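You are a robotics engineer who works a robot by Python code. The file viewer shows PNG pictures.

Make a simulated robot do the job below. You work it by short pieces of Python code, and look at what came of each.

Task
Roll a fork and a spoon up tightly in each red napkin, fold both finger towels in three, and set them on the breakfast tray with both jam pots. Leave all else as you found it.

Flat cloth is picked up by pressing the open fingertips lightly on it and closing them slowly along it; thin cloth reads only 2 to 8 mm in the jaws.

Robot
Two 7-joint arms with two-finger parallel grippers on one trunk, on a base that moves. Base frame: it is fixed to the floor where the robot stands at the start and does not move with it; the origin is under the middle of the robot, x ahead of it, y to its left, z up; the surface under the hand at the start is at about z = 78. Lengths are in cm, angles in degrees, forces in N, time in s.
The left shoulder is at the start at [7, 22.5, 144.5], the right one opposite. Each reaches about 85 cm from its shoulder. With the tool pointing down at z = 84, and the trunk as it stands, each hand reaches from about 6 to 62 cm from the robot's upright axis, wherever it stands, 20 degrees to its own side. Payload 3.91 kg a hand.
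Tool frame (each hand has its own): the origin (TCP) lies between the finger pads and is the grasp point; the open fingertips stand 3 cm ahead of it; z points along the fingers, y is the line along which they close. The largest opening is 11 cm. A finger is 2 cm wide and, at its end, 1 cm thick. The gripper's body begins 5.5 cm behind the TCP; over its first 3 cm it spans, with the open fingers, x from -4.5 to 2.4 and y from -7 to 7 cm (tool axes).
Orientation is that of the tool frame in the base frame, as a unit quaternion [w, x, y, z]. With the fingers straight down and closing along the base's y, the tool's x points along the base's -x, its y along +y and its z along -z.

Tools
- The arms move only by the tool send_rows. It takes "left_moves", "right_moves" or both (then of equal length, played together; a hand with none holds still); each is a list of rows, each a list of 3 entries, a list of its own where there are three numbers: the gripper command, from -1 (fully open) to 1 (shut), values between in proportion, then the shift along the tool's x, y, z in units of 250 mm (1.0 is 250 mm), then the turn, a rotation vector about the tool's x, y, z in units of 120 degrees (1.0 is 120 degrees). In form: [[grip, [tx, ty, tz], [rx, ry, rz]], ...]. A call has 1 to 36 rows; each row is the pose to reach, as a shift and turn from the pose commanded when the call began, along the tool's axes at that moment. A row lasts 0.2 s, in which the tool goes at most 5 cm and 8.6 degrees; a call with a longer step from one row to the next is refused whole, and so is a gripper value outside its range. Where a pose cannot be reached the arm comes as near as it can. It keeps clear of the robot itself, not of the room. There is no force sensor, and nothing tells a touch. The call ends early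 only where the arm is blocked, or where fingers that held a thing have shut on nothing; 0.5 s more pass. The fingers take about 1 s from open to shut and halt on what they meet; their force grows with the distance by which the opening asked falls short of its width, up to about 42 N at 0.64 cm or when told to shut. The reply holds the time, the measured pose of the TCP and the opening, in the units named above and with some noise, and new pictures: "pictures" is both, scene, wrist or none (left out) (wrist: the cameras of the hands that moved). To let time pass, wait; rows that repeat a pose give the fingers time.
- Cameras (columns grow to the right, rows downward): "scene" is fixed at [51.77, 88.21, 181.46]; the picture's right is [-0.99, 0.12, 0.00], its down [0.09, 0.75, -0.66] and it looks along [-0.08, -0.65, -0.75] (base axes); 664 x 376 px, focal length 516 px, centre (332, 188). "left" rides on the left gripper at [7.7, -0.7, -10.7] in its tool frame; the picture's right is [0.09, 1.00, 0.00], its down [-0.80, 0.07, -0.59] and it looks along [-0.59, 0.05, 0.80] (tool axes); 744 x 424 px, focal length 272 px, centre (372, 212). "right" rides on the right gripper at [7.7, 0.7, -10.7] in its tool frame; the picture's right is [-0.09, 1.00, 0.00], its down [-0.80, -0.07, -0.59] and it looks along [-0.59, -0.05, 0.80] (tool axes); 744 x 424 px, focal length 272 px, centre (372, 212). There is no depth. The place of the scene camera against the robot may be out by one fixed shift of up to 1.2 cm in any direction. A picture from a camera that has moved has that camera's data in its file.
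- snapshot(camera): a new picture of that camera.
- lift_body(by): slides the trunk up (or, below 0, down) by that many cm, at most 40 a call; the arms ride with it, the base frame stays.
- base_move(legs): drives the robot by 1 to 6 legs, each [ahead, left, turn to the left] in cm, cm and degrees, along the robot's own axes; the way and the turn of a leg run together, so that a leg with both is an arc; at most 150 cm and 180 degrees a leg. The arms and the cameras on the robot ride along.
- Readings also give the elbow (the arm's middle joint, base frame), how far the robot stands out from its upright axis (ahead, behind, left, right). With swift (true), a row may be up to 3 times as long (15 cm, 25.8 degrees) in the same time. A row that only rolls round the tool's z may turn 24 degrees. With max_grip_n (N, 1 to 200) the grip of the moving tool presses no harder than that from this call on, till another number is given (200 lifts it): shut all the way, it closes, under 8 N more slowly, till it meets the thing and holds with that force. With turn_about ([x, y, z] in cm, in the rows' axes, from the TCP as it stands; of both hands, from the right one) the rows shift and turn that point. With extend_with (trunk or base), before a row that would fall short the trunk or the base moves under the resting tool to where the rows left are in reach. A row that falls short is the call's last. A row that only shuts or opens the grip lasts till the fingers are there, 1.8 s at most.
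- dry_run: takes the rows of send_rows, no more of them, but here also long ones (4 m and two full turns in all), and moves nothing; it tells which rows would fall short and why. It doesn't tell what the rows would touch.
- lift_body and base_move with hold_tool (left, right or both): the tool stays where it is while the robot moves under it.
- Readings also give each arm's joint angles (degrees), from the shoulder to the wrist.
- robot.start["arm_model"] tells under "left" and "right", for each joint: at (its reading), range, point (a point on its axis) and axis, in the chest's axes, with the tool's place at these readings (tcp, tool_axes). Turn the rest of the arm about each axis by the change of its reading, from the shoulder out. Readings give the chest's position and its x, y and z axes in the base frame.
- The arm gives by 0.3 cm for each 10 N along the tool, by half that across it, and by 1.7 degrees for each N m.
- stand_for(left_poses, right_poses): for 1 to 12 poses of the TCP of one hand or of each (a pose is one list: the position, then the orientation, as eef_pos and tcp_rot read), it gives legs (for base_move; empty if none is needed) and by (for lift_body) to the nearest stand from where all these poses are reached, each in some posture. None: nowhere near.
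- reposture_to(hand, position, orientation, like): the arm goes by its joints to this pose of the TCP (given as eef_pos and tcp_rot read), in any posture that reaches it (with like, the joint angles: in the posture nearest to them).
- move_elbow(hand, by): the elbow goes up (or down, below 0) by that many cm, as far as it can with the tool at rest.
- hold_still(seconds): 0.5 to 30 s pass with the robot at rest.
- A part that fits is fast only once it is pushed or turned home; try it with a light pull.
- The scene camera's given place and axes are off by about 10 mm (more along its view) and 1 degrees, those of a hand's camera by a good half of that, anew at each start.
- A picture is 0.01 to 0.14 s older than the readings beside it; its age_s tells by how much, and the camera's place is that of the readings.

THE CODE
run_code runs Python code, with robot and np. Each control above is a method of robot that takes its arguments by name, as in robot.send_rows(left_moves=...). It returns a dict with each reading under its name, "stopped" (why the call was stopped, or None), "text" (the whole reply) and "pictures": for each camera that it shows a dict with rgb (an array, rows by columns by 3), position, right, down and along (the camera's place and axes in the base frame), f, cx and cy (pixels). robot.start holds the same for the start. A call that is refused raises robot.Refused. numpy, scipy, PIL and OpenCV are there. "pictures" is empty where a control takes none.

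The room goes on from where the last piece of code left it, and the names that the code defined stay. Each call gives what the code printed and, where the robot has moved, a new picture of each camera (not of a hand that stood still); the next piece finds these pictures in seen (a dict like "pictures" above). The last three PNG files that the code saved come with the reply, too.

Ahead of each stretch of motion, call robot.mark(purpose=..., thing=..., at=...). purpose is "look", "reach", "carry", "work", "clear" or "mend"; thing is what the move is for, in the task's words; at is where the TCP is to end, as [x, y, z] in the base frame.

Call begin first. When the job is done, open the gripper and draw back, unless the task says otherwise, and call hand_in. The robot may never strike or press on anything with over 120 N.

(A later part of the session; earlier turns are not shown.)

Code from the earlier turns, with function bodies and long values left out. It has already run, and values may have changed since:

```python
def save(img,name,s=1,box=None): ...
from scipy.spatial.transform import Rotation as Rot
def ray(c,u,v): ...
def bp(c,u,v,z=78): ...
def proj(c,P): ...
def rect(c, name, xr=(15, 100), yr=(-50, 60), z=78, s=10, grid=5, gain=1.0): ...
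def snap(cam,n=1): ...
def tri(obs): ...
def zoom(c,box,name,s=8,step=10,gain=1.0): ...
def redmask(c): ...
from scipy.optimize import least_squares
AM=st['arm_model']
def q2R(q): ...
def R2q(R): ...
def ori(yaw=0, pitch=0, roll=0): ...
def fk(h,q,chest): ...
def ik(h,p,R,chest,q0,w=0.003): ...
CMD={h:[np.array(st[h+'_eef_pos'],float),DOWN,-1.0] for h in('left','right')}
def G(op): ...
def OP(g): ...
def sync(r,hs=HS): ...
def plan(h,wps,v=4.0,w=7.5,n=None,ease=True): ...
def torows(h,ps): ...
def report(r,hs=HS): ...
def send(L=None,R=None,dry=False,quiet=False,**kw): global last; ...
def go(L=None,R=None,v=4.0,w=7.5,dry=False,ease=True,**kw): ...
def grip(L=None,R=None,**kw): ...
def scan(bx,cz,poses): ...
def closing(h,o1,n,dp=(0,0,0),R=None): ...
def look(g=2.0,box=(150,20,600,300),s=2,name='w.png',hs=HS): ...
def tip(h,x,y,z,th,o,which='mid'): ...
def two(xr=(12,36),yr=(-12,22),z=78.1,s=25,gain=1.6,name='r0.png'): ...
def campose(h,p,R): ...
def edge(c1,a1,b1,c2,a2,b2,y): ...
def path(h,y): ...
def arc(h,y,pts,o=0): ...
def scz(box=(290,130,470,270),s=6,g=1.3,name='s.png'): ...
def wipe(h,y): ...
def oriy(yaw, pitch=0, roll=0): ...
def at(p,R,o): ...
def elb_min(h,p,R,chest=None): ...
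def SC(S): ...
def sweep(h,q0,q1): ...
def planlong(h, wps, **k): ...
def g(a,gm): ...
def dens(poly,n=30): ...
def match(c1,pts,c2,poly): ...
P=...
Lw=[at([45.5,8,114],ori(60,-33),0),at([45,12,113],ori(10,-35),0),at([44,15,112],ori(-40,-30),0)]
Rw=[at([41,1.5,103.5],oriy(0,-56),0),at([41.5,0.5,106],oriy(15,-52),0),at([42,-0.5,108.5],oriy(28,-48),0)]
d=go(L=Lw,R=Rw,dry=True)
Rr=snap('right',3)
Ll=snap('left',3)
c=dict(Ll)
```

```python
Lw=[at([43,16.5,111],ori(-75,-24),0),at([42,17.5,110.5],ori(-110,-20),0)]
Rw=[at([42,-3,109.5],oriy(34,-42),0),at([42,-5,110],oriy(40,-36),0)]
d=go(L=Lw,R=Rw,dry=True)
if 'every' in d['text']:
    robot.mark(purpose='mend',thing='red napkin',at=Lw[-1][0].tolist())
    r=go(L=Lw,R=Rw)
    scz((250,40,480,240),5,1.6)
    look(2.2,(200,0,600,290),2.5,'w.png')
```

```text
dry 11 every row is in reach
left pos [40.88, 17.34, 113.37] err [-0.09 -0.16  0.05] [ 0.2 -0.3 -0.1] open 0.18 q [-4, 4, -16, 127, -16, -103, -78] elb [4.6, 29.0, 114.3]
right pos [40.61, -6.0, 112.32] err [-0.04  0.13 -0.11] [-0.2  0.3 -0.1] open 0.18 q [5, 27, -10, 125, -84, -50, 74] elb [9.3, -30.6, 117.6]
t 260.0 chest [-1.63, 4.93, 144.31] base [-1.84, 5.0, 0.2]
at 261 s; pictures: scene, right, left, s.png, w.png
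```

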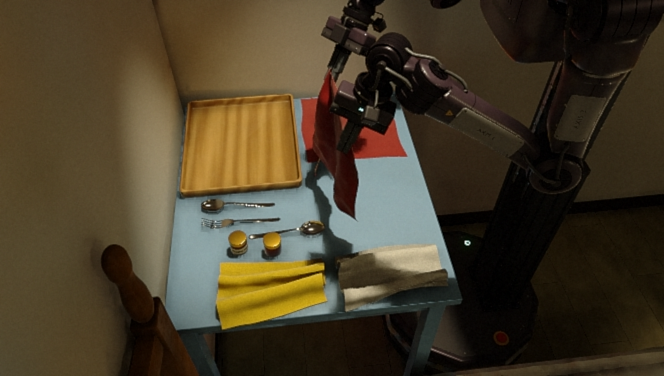

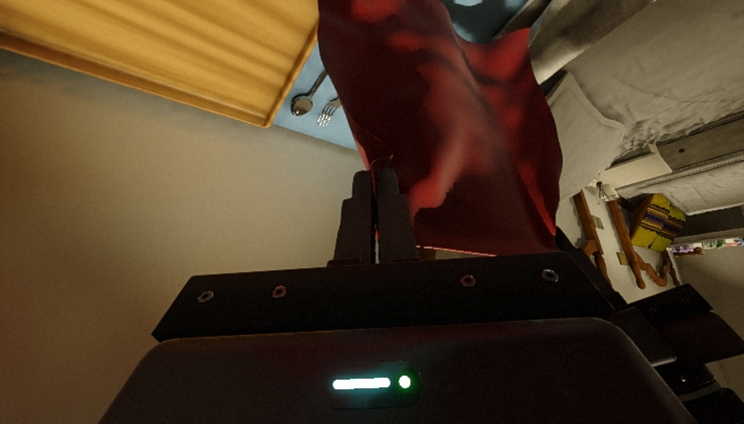

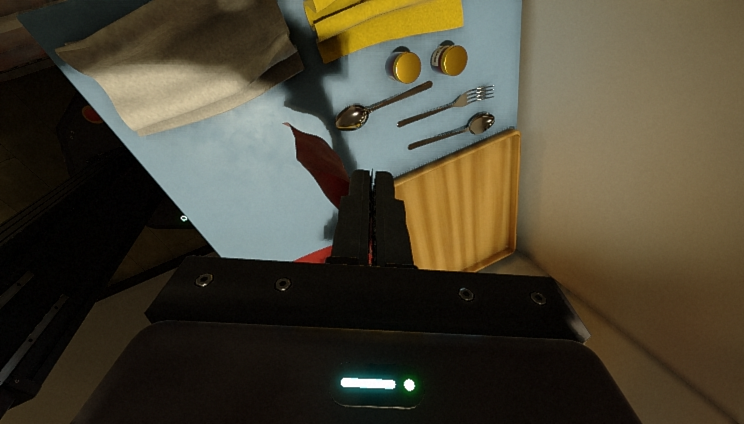

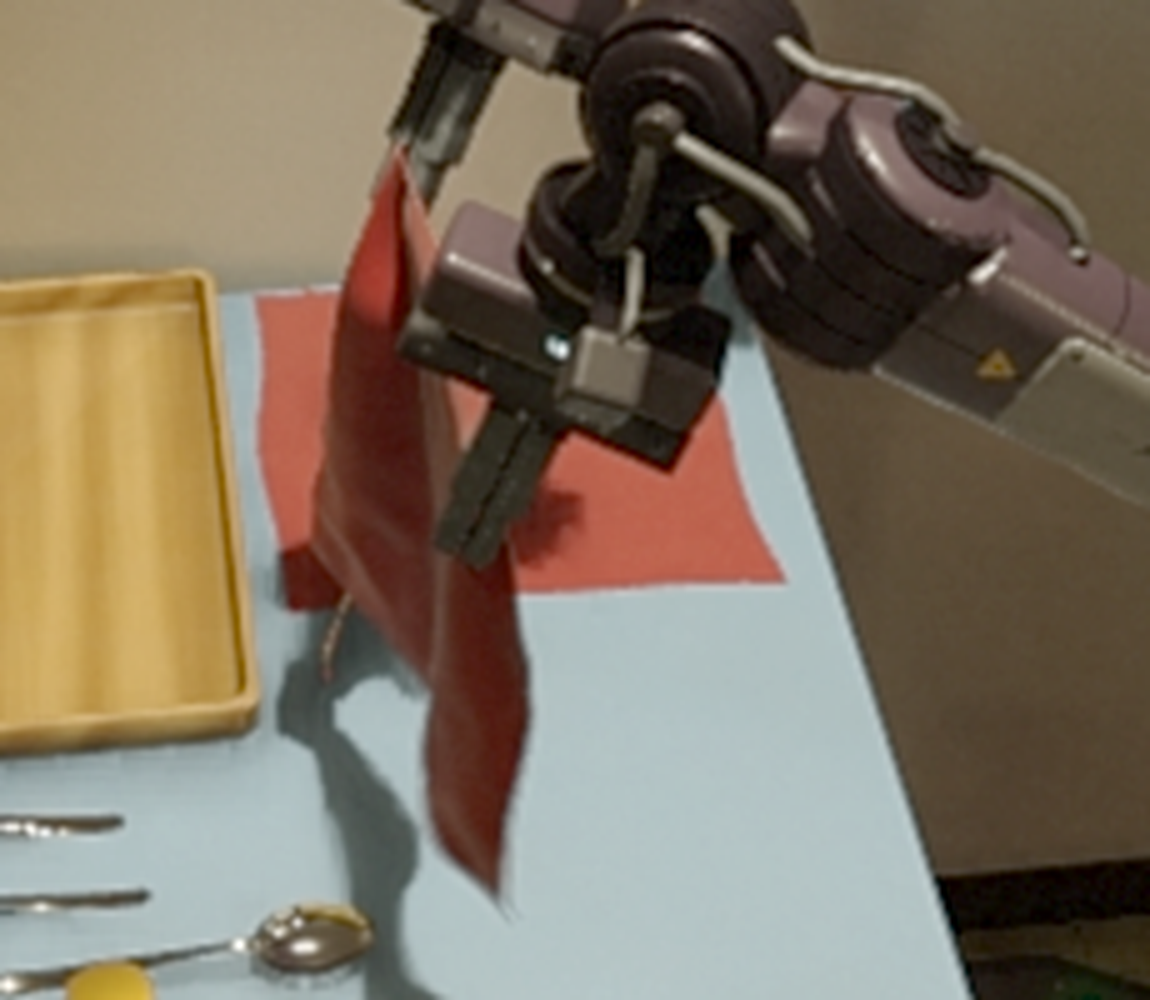

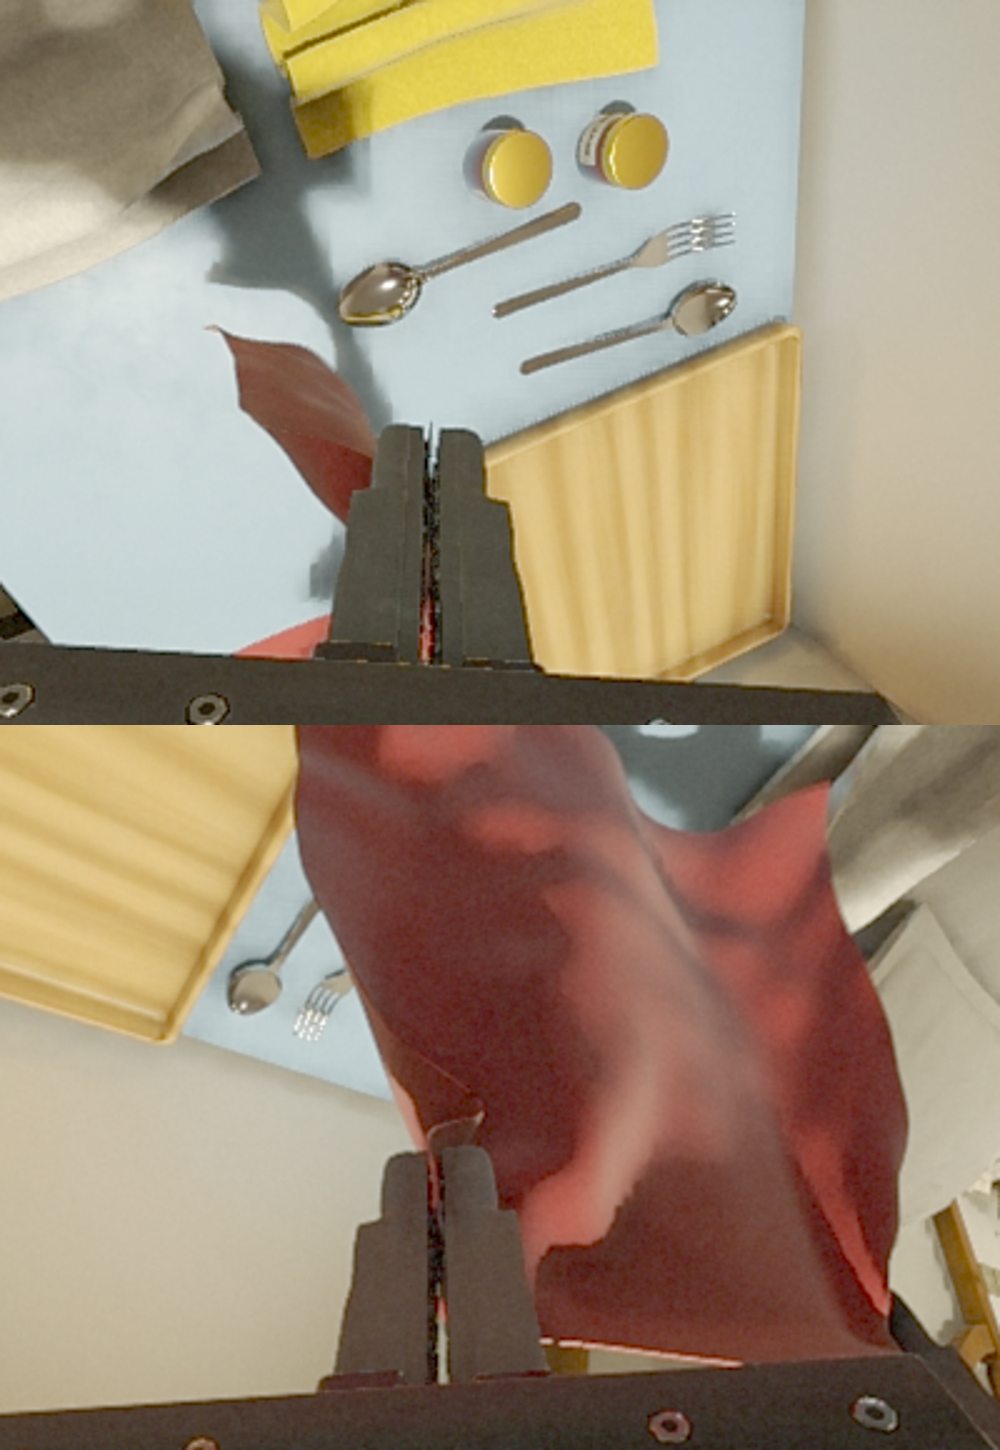

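```python
Lw=[at([40.5,17,104],ori(-105,-20),0),at([34,16.5,96],ori(-98,-22),0)]
Rw=[at([39.5,-5.6,104],ori(55,-24,8),0),at([34,-6.2,96],ori(75,-22,4),0)]
print(np.round(CMD['right'][1].as_matrix(),2),np.round(Rw[0][1].as_matrix(),2))
d=go(L=Lw,R=Rw,dry=True,v=3)
print([elb_min('right',w[0],w[1]) for w in Rw])
if 'every' in d['text']:
    robot.mark(purpose='mend',thing='red napkin',at=Lw[-1][0].tolist())
    r=go(L=Lw,R=Rw,v=3)
    scz((250,40,480,260),5,1.6)
```

```text
[[-0.62 -0.64  0.45]
 [-0.52  0.77  0.38]
 [-0.59  0.   -0.81]] [[-0.52 -0.75  0.41]
 [-0.78  0.61  0.13]
 [-0.35 -0.25 -0.9 ]]
dry 8 every row is in reach
[np.float64(-40.400488692118714), np.float64(-39.25547323135947)]
time: 264.7
left_eef_pos: [36.07, 16.75, 101.64]
left_tcp_rot: [0.113, 0.756, 0.629, 0.14]
left_opening: 0.16
left_joint angles: [-11.8, 24.5, -30.4, 121.1, -8.4, -81.2, -54.2]
left_elbow: [0.9, 39.0, 116.9]
right_eef_pos: [35.62, -4.15, 102.67]
right_tcp_rot: [0.186, -0.521, 0.83, -0.067]
right_opening: 0.18
right_joint angles: [20.0, 37.6, -51.0, 118.4, -71.4, -65.7, 65.9]
right_elbow: [14.7, -34.5, 121.6]
left joints allow a turn about the tool's z of: [220.0, -220.0]
right joints allow a turn about the tool's z of: [280.0, -290.0]
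trunk travel left (down, up): [-93.9, 0.1]
robot x, y, heading: [-1.83, 5.0, 0.2]
stands out: [42.0, 26.0, 42.0, 47.0]
chest position: [-1.59, 5.06, 144.36]
chest axes: [[1.0, 0.002, -0.0029], [-0.002, 1.0, -0.0003], [0.0029, 0.0003, 1.0]]
stopped in row 8 (right hand): the arm was blocked; the commanded pose is now the measured one
STOPPED stopped in row 8 (right hand): the arm was blocked; the commanded pose is now the measured one
left pos [36.07, 16.75, 101.64] err [3.19 0.25 2.86] [ 1.2  1.3 -2.2] open 0.16 q [-12, 24, -30, 121, -8, -81, -54] elb [0.9, 39.0, 116.9]
right pos [35.62, -4.15, 102.67] err [2.74 2.24 3.9 ] [ 4.8  0.5 -9. ] open 0.18 q [20, 38, -51, 118, -71, -66, 66] elb [14.7, -34.5, 121.6]
t 264.7 chest [-1.59, 5.06, 144.36] base [-1.83, 5.0, 0.2]
at 265 s; pictures: scene, right, left, s.png
```

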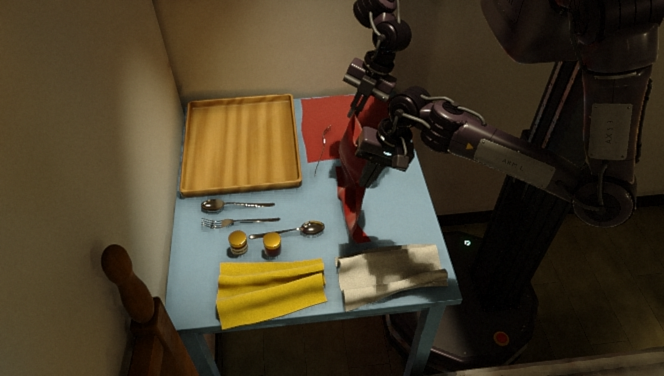

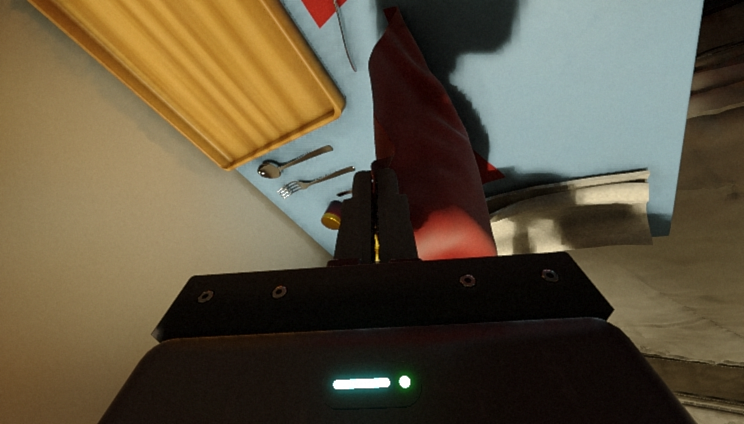

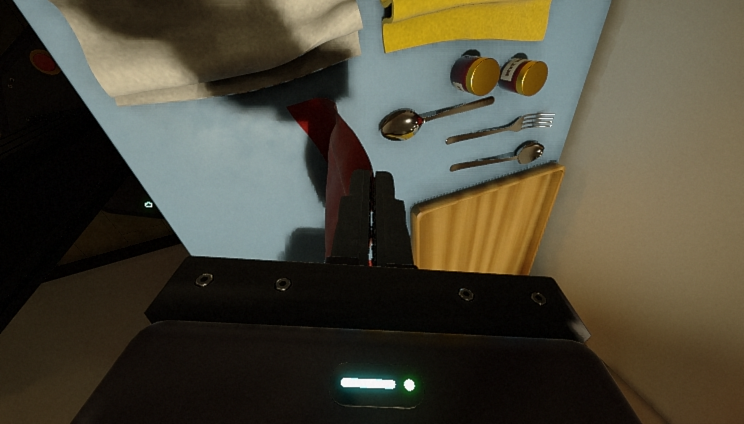

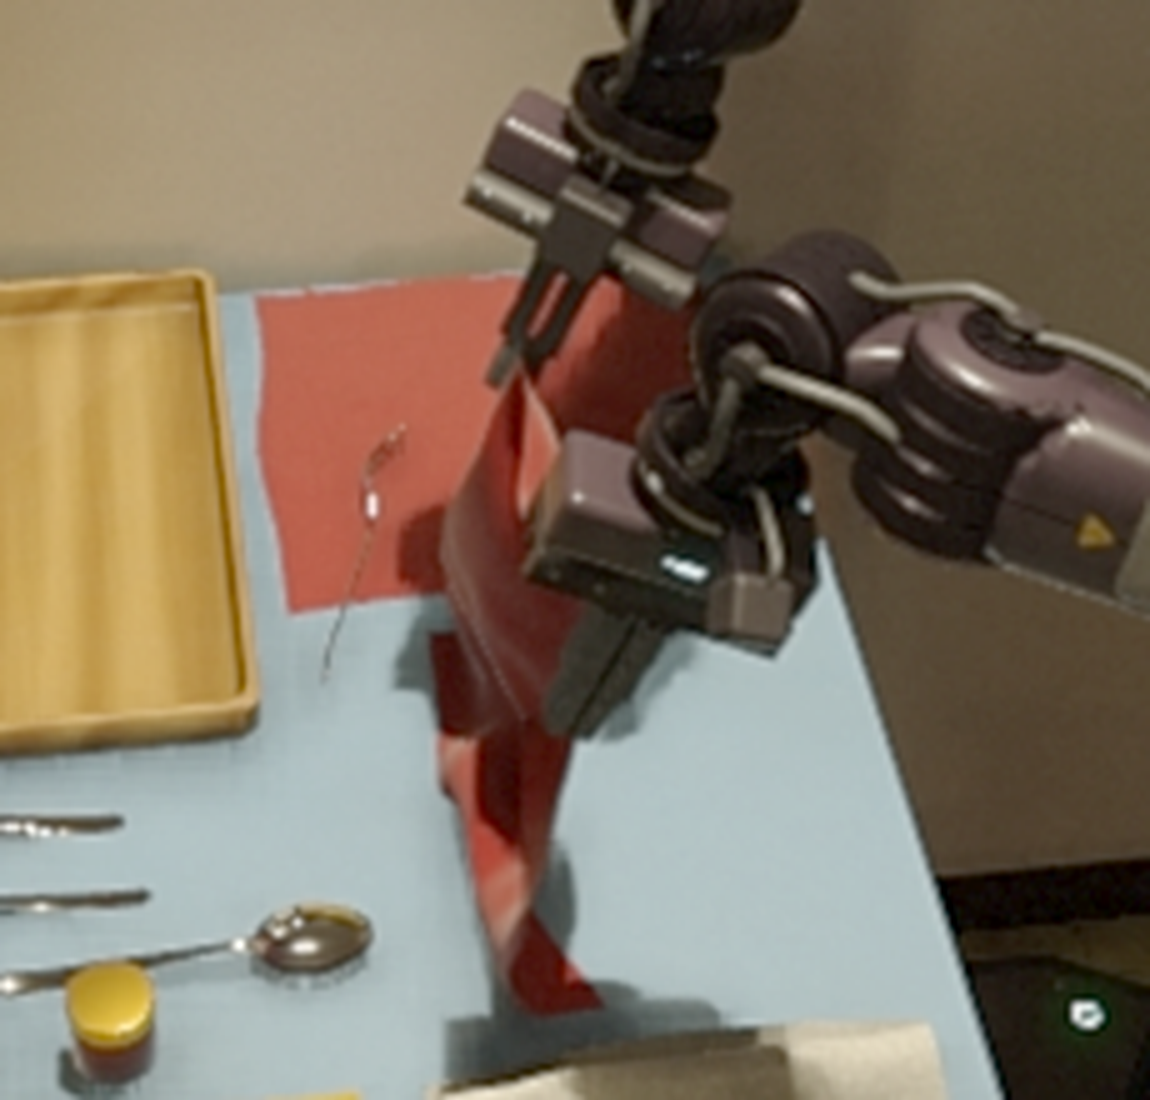

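```python
sync(r); chest=np.array(r['chest position'])
def ikel(h,p,R,q0,wy=0.02,ytar=None):
    rg=np.array(AM[h]['range']); Rm=R.as_matrix(); q0=np.clip(np.array(q0,float),rg[:,0]+1.1,rg[:,1]-1.1)
    def f(q):
        t,T,pts=fk(h,q,chest)
        return np.r_[t-p,Rot.from_matrix(T@Rm.T).as_rotvec()*30,wy*(pts[3][1]-ytar),0.0003*(q-q0)]
    s=least_squares(f,q0,bounds=(rg[:,0]+1,rg[:,1]-1))
    return s.x,np.linalg.norm(s.fun[:6]),fk(h,s.x,chest)[2][3]
qR=np.array(r['right_joint angles'])
print(fk('right',qR,chest)[2][3])
for yt in (-36,-33,-30,-27,-24,-20):
    q,e,el=ikel('right',CMD['right'][0],CMD['right'][1],qR,0.05,yt); print(yt,np.round(q),round(e,2),np.round(el,1))
for nm,(p,R,_) in dict(a=at([34,-6.2,96],ori(75,-22,0),0),b=at([26,-6.2,88],ori(85,-28,0),0),c=at([16.3,-6.2,79.3],ori(90,-38,0),0),up=at([42,-5,108],ori(60,-24,0),0),up2=at([42,-5,108],ori(60,-24,-10),0)).items():
    for q0 in (qR,[-30,5,-20,100,-10,-60,70]):
        q,e,el=ikel('right',p,R,q0,0.05,-24); print(nm,np.round(q),round(e,2),np.round(el,1))
for k in ('_elb','left_elbow'): pass
print(robot.start['text'][:1500])
```

```text
[ 14.78547061 -34.50288519 121.62440344]
-36 [ 35.  42. -67. 118. -69. -60.  76.] 0.0 [ 19.2 -36.  125.4]
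-33 [ 12.  34. -42. 118. -70. -69.  57.] 0.0 [ 12.  -33.  119.6]
-30 [ -1.  27. -30. 119. -60. -75.  35.] 0.0 [  6.4 -30.  117.1]
-27 [-15.  21. -31. 123.  -2. -78. -25.] 0.0 [ -0.3 -27.1 116.5]
-24 [-15.  15. -37. 121.  38. -78. -63.] 0.0 [ -0.8 -24.1 115.7]
-20 [-15.   7. -37. 119.  59. -75. -88.] 0.0 [ -0.9 -20.  115. ]
a [-19.  15. -39. 118.  51. -70. -85.] 0.0 [ -2.9 -24.  116.2]
a [-19.  15. -39. 118.  51. -70. -85.] 0.0 [ -3.  -24.  116.2]
b [  70.   15. -145.  112.  -33.  -66.   90.] 0.0 [ 32.1 -24.  132.8]
b [  70.   15. -145.  112.  -33.  -66.   90.] 0.0 [ 32.1 -24.  132.8]
c [  40.    1. -146.   88.  -56.  -86.  112.] 2.75 [ 23.2 -16.9 120.4]
c [  26.   18. -146.   82.   71.  -67.  -12.] 0.01 [ 16.1 -25.9 117.7]
up [ 117.   15. -139.  123.  -45.  -21.  127.] 0.0 [ 31.8 -24.  156.6]
up [ -3.  14. -27. 124.  -7. -94. -23.] 0.0 [  5.4 -24.  115.1]
up2 [   4.   15.  -31.  120.  -29. -102.   -2.] 0.0 [  8.9 -24.  115.3]
up2 [   4.   15.  -31.  120.  -29. -102.   -2.] 0.0 [  8.9 -24.  115.3]
time: 0.0
left_eef_pos: [34.93, 13.78, 102.2]
left_tcp_rot: [0.0, 0.0, 1.0, 0.0]
left_opening: 11.0
left_joint angles: [-16.7, -1.6, -10.0, 119.0, -19.1, -103.4, 27.7]
left_elbow: [0.3, 21.3, 115.2]
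right_eef_pos: [40.71, -17.61, 92.12]
right_tcp_rot: [0.0, 0.0, 1.0, 0.0]
right_opening: 11.0
right_joint angles: [-7.6, 1.0, -9.8, 95.6, 8.0, -87.9, 1.9]
right_elbow: [5.0, -22.7, 114.5]
trunk travel left (down, up): [-94.0, 0.0]
robot x, y, heading: [0.08, 0.05, 0.0]
stands out: [45.0, 26.0, 28.0, 28.0]
chest position: [0.31, -0.02, 144.48]
chest axes: [[1.0, 0.0, -0.0022], [0.0, 1.0, 0.0001], [0.0022, -0.0001, 1.0]]
at 265 s; pictures: none, as the robot has not moved
```

```python
robot.mark(purpose='mend',thing='right elbow away from the wall',at=CMD['right'][0].tolist())
r=robot.move_elbow(hand='right',by=-5.5); last=r; report(r); chest=np.array(r['chest position'])
def iknat(h,p,R,q5=0,q0=None):
    rg=np.array(AM[h]['range']); Rm=R.as_matrix(); best=None
    for q7 in (-90,0,90):
        s0=np.array([-15,15,-25,110,q5,-70,q7],float) if q0 is None else np.array(q0,float)
        def f(q):
            t,T,pts=fk(h,q,chest)
            return np.r_[t-p,Rot.from_matrix(T@Rm.T).as_rotvec()*30,0.05*(q[4]-q5),0.0003*(q-s0)]
        s=least_squares(f,s0,bounds=(rg[:,0]+1,rg[:,1]-1))
        if best is None or s.cost<best.cost: best=s
    return best.x,np.linalg.norm(best.fun[:6]),fk(h,best.x,chest)[2][3]
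for (x,z,yaw,pt) in ((45,106.5,60,-26),(36,101.5,65,-24),(28,93,75,-26),(20,84,85,-30),(16.3,79.5,90,-36)):
    for roll in (0,6,12,18):
        p,R,_=at([x,-6.2,z],ori(yaw,pt,roll),0); q,e,el=iknat('right',p,R)
        print(x,z,roll,np.round(q),round(e,2),np.round(el,1),round(elb_min('right',p,R),1))
```

```text
left pos [36.02, 16.77, 101.66] err [-0.05  0.02  0.02] [ 0.1 -0.1  0. ] open 0.16 q [-12, 24, -30, 121, -8, -81, -54] elb [0.9, 39.1, 116.9]
right pos [35.62, -4.06, 102.7] err [0.   0.09 0.03] [0. 0. 0.] open 0.18 q [-8, 24, -27, 121, -45, -77, 17] elb [3.2, -28.8, 116.6]
t 266.7 chest [-1.7, 5.07, 144.36] base [-2.09, 5.14, 0.2]
45 106.5 0 [ -1.  15. -27. 119.  -0. -89. -30.] 0.0 [  6.2 -24.2 115.1] -38.0
45 106.5 6 [ -7.   6. -18. 121.  -0. -86. -39.] 0.0 [  3.3 -19.8 114.5] -39.5
45 106.5 12 [-11.  -6. -10. 121.   0. -84. -51.] 0.0 [  1.2 -13.9 114.8] -40.7
45 106.5 18 [-13. -20.  -1. 121.   0. -83. -63.] 0.0 [  0.8  -7.3 116.4] -41.8
36 101.5 0 [-11.  30. -36. 127.  -0. -82. -19.] 0.0 [  1.7 -31.6 118.1] -39.0
36 101.5 6 [-22.  19. -24. 128.  -0. -77. -33.] 0.0 [ -3.8 -26.5 117.1] -40.5
36 101.5 12 [-30.  -1. -13. 128.   0. -73. -54.] 0.0 [ -8.3 -16.4 117.4] -41.8
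36 101.5 18 [-33. -22.  -3. 128.  -4. -73. -70.] 0.39 [ -8.4  -6.1 120. ] -42.9
28 93 0 [  37.   50. -105.  121.    0.  -71.   24.] 0.0 [ 17.2 -39.1 127.5] -38.3
28 93 6 [  51.   50. -119.  123.    0.  -63.   36.] 0.0 [ 20.4 -39.4 130.8] -39.8
28 93 12 [-50. -15.  -7. 123.   0. -49. -82.] 0.0 [-15.7  -9.6 124. ] -41.0
28 93 18 [-24.  49. -40. 123.  -0. -44.  -8.] 0.0 [ -2.  -39.1 124.8] -42.0
20 84 0 [ -57.  -22.   -7.  106.    8.  -19. -109.] 0.09 [-17.2  -6.  127.7] -35.9
20 84 6 [ -57.  -19.   -4.  107.    0.  -22. -100.] 0.0 [-17.7  -7.7 127.2] -37.2
20 84 12 [-55.  -2. -10. 107.   0. -23. -80.] 0.0 [-18.3 -16.1 125.4] -38.2
20 84 18 [-51.  14. -17. 107.  -0. -20. -60.] 0.0 [-16.6 -24.  124.5] -39.1
16.3 79.5 0 [ -56.  -21.   -1.   93.    0.   -2. -111.] 0.0 [-17.   -6.6 127. ] -33.3
16.3 79.5 6 [-55. -12.  -5.  94.   0.  -4. -98.] 0.0 [-18.  -11.1 126.1] -34.4
16.3 79.5 12 [-54.  -2. -10.  94.   0.  -4. -85.] 0.0 [-18.1 -15.9 125.2] -35.4
16.3 79.5 18 [-52.   7. -14.  93.   0.  -2. -72.] 0.0 [-17.4 -20.6 124.5] -36.2
at 267 s; pictures: scene
```

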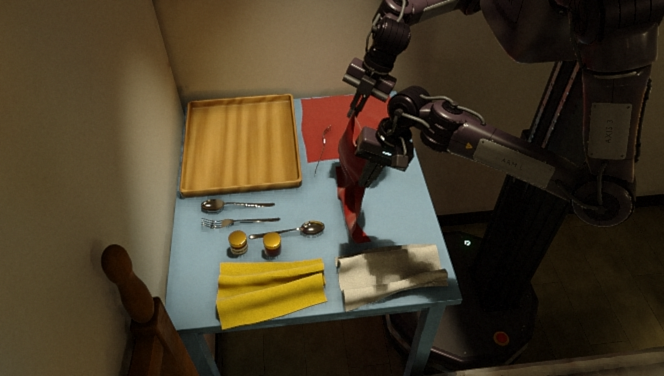

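```python
def autoroll(h,x,y,z,yaw,pt,ytar,o=0,rolls=np.arange(-6,25,2)):
    best=None
    for roll in rolls:
        p,R,_=at([x,y,z],ori(yaw,pt,roll),o); q,e,el=iknat(h,p,R)
        c=abs(el[1]-ytar)+10*e+(20 if el[2]>127 else 0)
        if best is None or c<best[0]: best=(c,roll,q,el,elb_min(h,p,R))
    return best
for (x,z,yaw,pt) in ((45,106.5,62,-24),(41,104.3,64,-21),(36,101.5,68,-16),(28,93,76,-6),(21,85,84,0),(21,85,84,-15),(16.3,79.5,90,-15),(16.3,79.5,90,-28)):
    b=autoroll('right',x,-6.2,z,yaw,pt,-23); print(x,z,pt,'roll',b[1],np.round(b[2]),np.round(b[3],1),round(b[4],1))
```

```text
45 106.5 -24 roll 0 [ -1.  13. -25. 119.  -0. -91. -34.] [  6.4 -23.1 114.9] -37.9
41 104.3 -21 roll 2 [ -9.  12. -24. 122.  -0. -89. -37.] [  2.4 -23.  115. ] -38.9
36 101.5 -16 roll 4 [-18.  11. -22. 125.  -0. -88. -43.] [ -2.3 -22.2 115.6] -39.7
28 93 -6 roll 2 [-26.  14. -25. 118.   0. -83. -48.] [ -6.  -23.9 117.2] -38.4
21 85 0 roll 4 [-34.  11. -22. 109.   0. -73. -60.] [ -9.9 -22.2 118.7] -37.2
21 85 -15 roll -6 [ 15.  42. -90. 109.   0. -72.   4.] [ 11.1 -36.2 121.7] -35.0
16.3 79.5 -15 roll 12 [-46.  12. -19. 102.  -0. -37. -68.] [-14.9 -23.1 122.5] -37.4
16.3 79.5 -28 roll 18 [-50.  13. -18.  98.  -0. -14. -66.] [-16.2 -23.7 124. ] -37.3
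at 267 s; pictures: none, as the robot has not moved
```

```python
Lw=[at([41,16.7,104.5],ori(-112,-21),0),at([45.5,16.5,106.5],ori(-125,-20),0),at([41,16.4,104.5],ori(-120,-18),0),at([34,16.3,100.5],ori(-110,-14),0)]
Rw=[at([40.5,-5,104],ori(64,-22,3),0),at([44.5,-6,105.5],ori(62,-23,2),0),at([40.5,-6.2,103],ori(64,-20,3),0),at([34,-6.2,99.5],ori(70,-13,5),0)]
d=go(L=Lw,R=Rw,dry=True,v=3)
if 'every' in d['text']:
    robot.mark(purpose='mend',thing='red napkin',at=Lw[-1][0].tolist())
    r=go(L=Lw,R=Rw,v=3)
    scz((250,40,480,260),5,1.6)
```

```text
dry 10 every row is in reach
left pos [33.26, 16.33, 103.39] err [-0.01  0.03 -0.02] [-0.2 -0.2  0.1] open 0.16 q [-17, 14, -22, 125, -18, -90, -66] elb [-2.1, 34.3, 115.9]
right pos [33.31, -6.45, 102.37] err [-0.02  0.   -0.04] [ 0.   0.1 -0.2] open 0.18 q [-19, -2, -5, 121, -58, -89, -7] elb [-2.8, -16.3, 115.4]
t 269.7 chest [-1.69, 5.06, 144.36] base [-2.09, 5.14, 0.2]
at 270 s; pictures: scene, right, left, s.png
```

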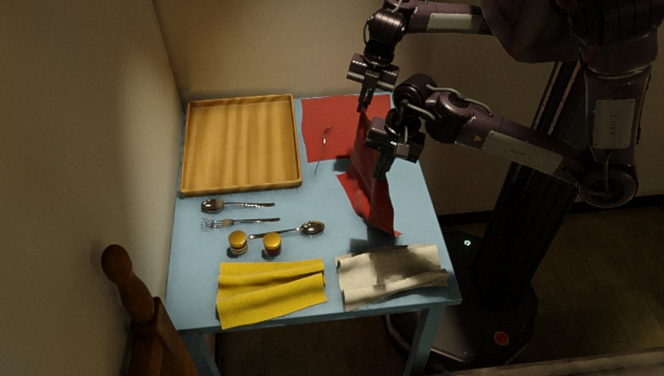

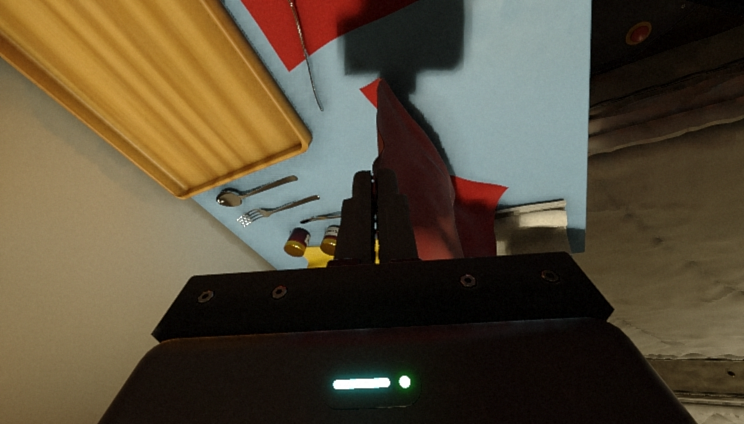

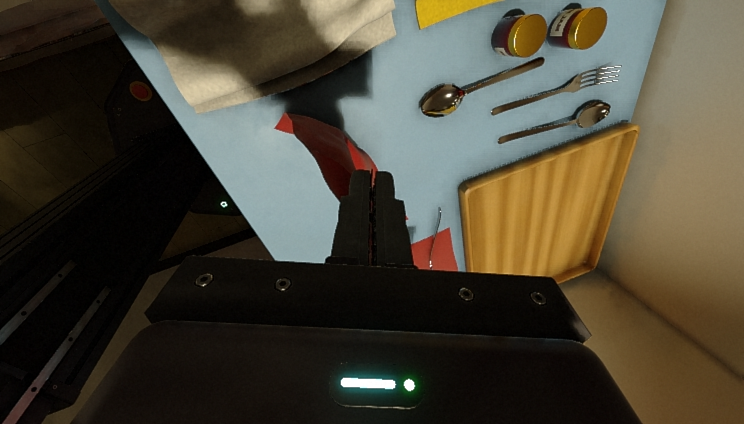

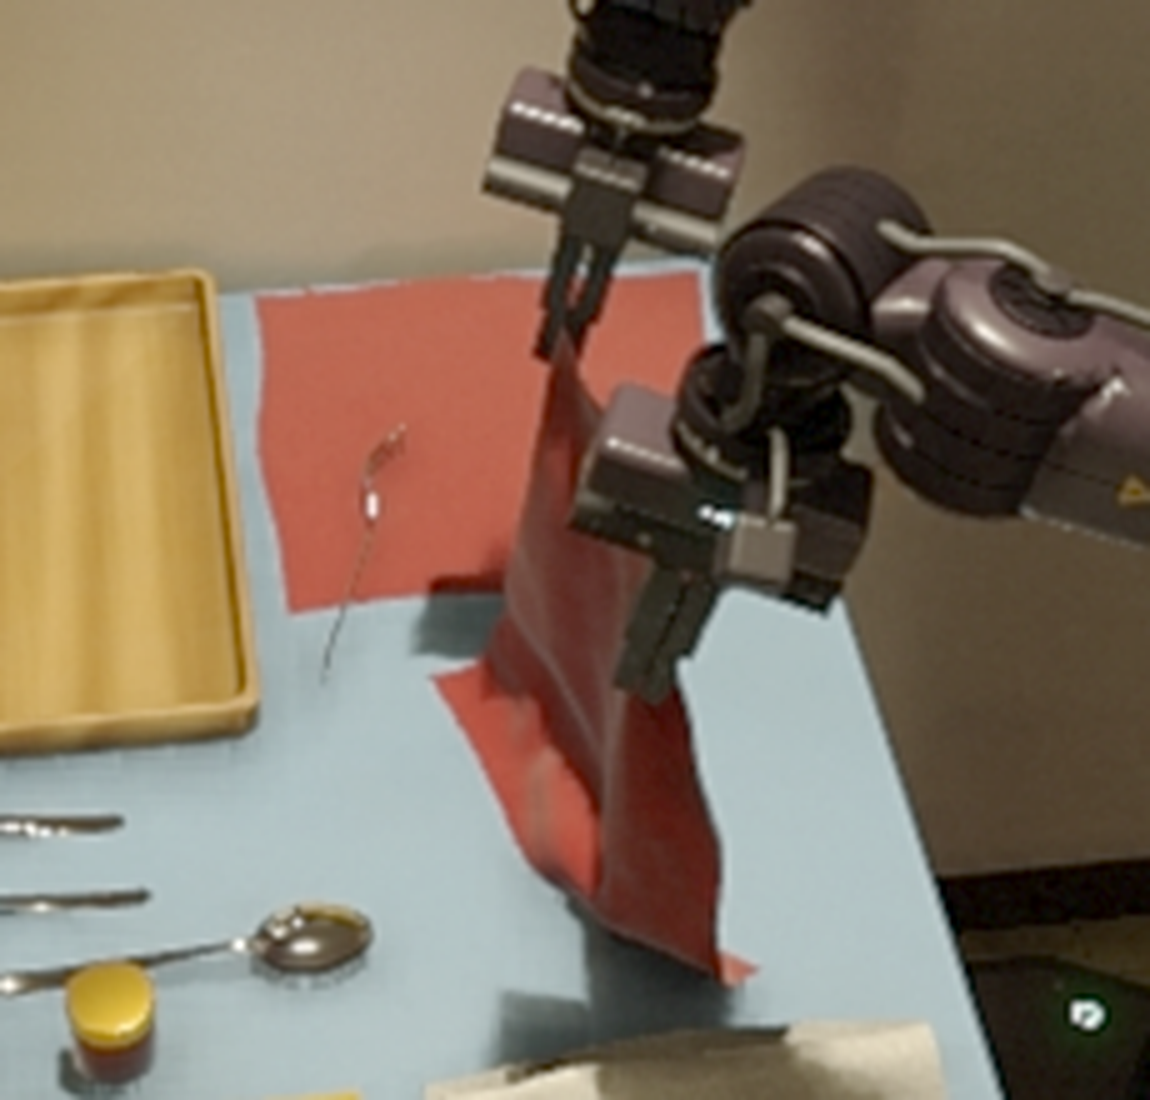

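```python
Lw=[at([35,18.2,104.5],ori(-85,-22,20),0)]
d=go(L=Lw,dry=True,v=3)
if 'every' in d['text']:
    robot.mark(purpose='mend',thing='red napkin',at=Lw[-1][0].tolist())
    r=go(L=Lw,v=3)
    scz((290,90,450,260),6,1.6)
    look(2.2,(200,0,600,290),2.5,'w.png')
```

```text
dry 5 every row is in reach
left pos [33.8, 17.22, 107.13] err [-0.08 -0.03  0.02] [-0.2  0.1  0.1] open 0.16 q [30, 40, -82, 125, 31, -107, -42] elb [17.2, 45.2, 123.3]
t 273.6 chest [-1.68, 5.13, 144.36] base [-2.09, 5.14, 0.2]
at 274 s; pictures: scene, left, s.png, w.png
```

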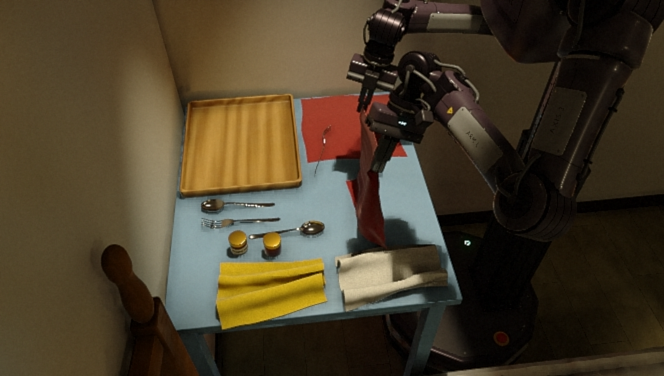

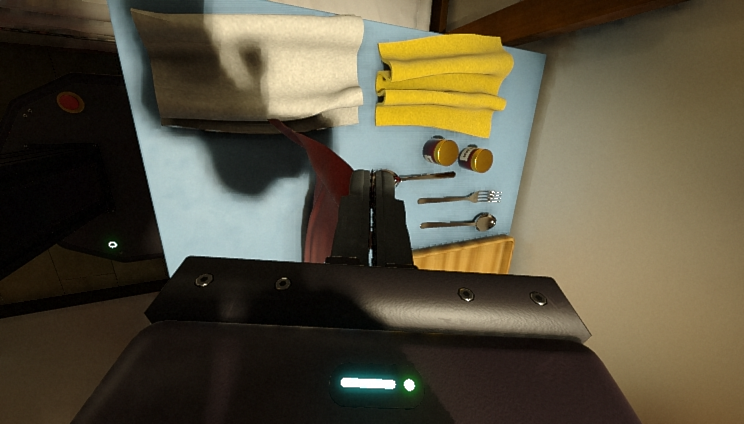

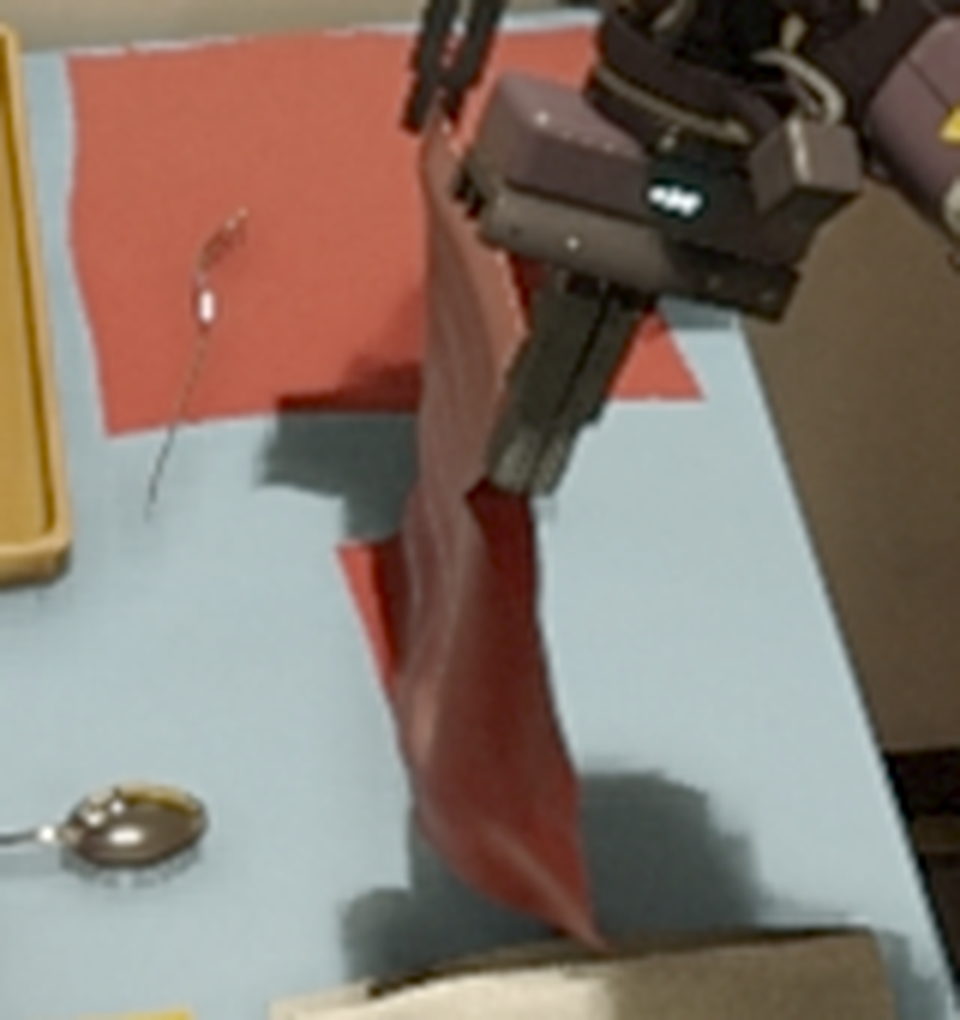

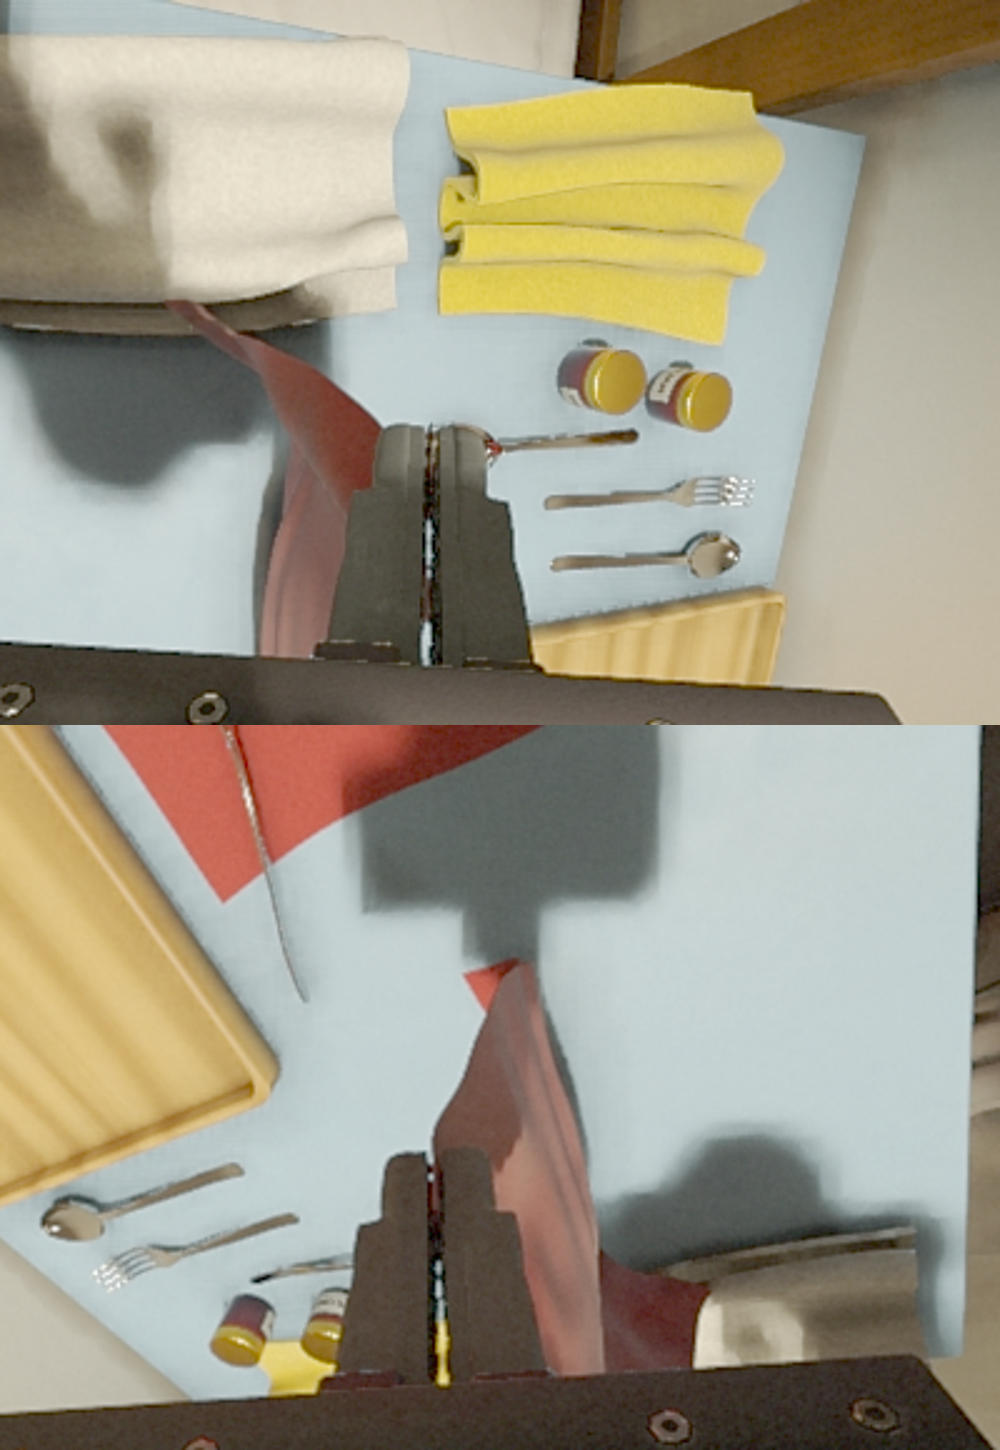

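```python
Lw=[at([41,17.6,107],ori(-85,-24,18),0),at([46.5,17.2,107.5],ori(-85,-27,18),0),at([41.5,16.8,104.8],ori(-85,-26,18),0),at([34.5,16.4,100],ori(-87,-24,16),0)]
Rw=[at([40,-6.6,104.5],ori(66,-20,2),0),at([45,-7,104.5],ori(64,-22,1),0),at([40,-7.2,100],ori(66,-18,2),0),at([33.5,-7.2,94.5],ori(72,-12,3),0)]
d=go(L=Lw,R=Rw,dry=True,v=3)
if 'every' in d['text']:
    robot.mark(purpose='mend',thing='red napkin',at=Lw[-1][0].tolist())
    r=go(L=Lw,R=Rw,v=3)
    scz((290,90,450,260),6,1.6)
```

```text
dry 11 every row is in reach
left pos [33.23, 15.55, 102.61] err [-0.05 -0.09 -0.02] [-0.2 -0.1  0. ] open 0.16 q [29, 38, -88, 120, 36, -98, -42] elb [16.9, 44.6, 122.7]
right pos [32.83, -7.29, 97.42] err [-0.05  0.06 -0.01] [0.  0.  0.1] open 0.18 q [-15, 15, -15, 115, -52, -79, 1] elb [-0.7, -24.8, 115.9]
t 277.0 chest [-1.69, 5.08, 144.4] base [-2.09, 5.14, 0.2]
at 277 s; pictures: scene, right, left, s.png
```

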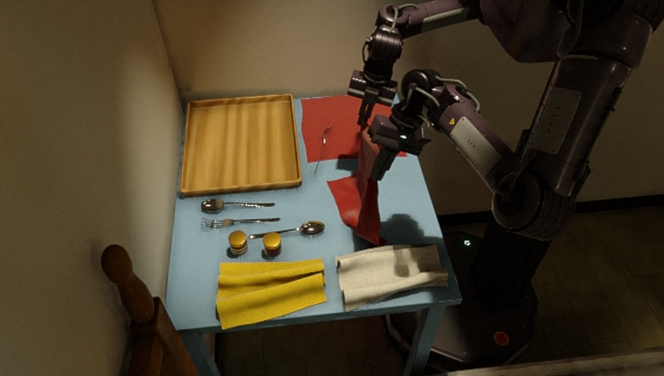

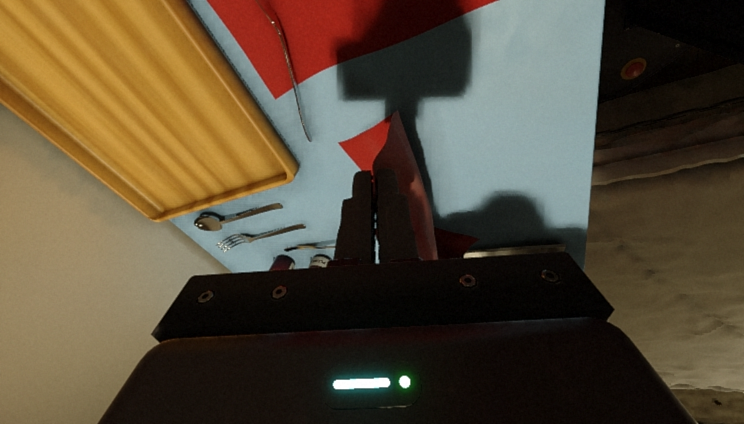

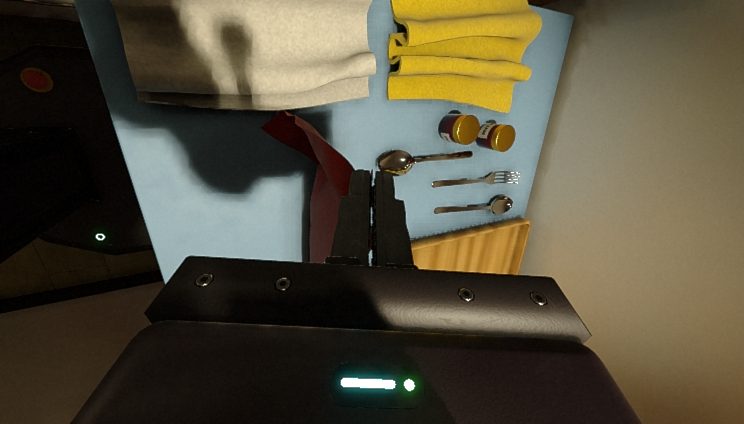

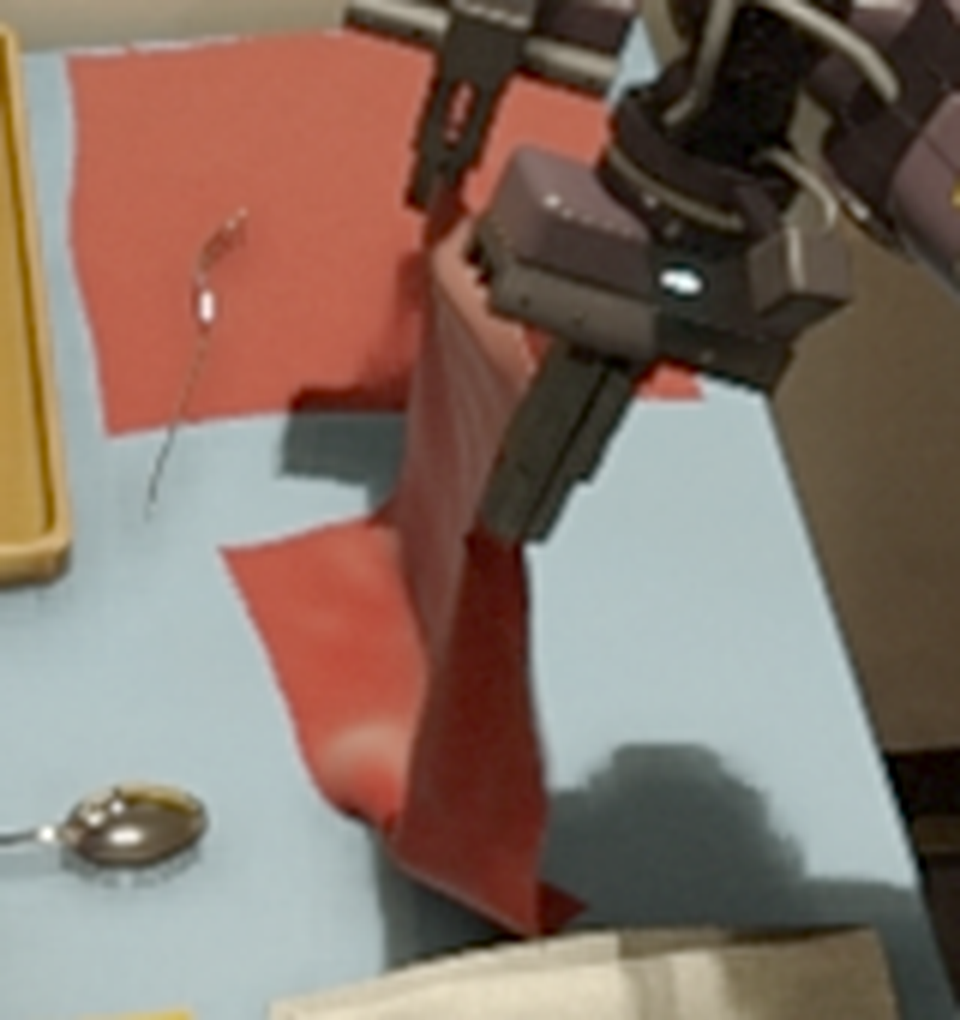

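```python
Lw=[at([28,16.6,96],ori(-88,-20,12),0),at([22,16.6,88],ori(-90,-18,8),0),at([17.8,16.4,82],ori(-90,-24,5),0),at([15.8,16.3,79.6],ori(-90,-30,4),0)]
Rw=[at([27,-7.2,88.5],ori(79,-5,3),0),at([21.5,-7.3,83.6],ori(85,-4,4),0),at([17.8,-7.3,80.8],ori(88,-14,5),0),at([15.8,-7.3,79.4],ori(90,-26,5),0)]
print([round(elb_min('right',w[0],w[1]),1) for w in Rw])
d=go(L=Lw[:2],R=Rw[:2],dry=True,v=3)
if 'every' in d['text']:
    robot.mark(purpose='mend',thing='red napkin',at=Lw[-1][0].tolist())
    r=go(L=Lw[:2],R=Rw[:2],v=3)
    if r['right_elbow'][1]>-29 and not r['stopped']:
        d=go(L=Lw[2:],R=Rw[2:],dry=True,v=2.5)
        if 'every' in d['text']: r=go(L=Lw[2:],R=Rw[2:],v=2.5)
    S=scz((290,110,470,270),6,1.6)
```

```text
[np.float64(-38.1), np.float64(-37.5), np.float64(-37.2), np.float64(-36.0)]
dry 7 every row is in reach
left pos [21.07, 16.11, 90.78] err [-0.   -0.09 -0.05] [-0.  -0.2  0. ] open 0.16 q [13, 41, -95, 112, 37, -77, -34] elb [10.1, 45.8, 121.1]
right pos [21.26, -7.51, 86.58] err [-0.03 -0.   -0.01] [0.1 0.  0. ] open 0.18 q [-16, 36, -42, 107, -29, -61, -6] elb [-0.2, -34.2, 120.0]
t 279.7 chest [-1.76, 5.07, 144.4] base [-2.09, 5.14, 0.2]
at 280 s; pictures: scene, right, left, s.png
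```

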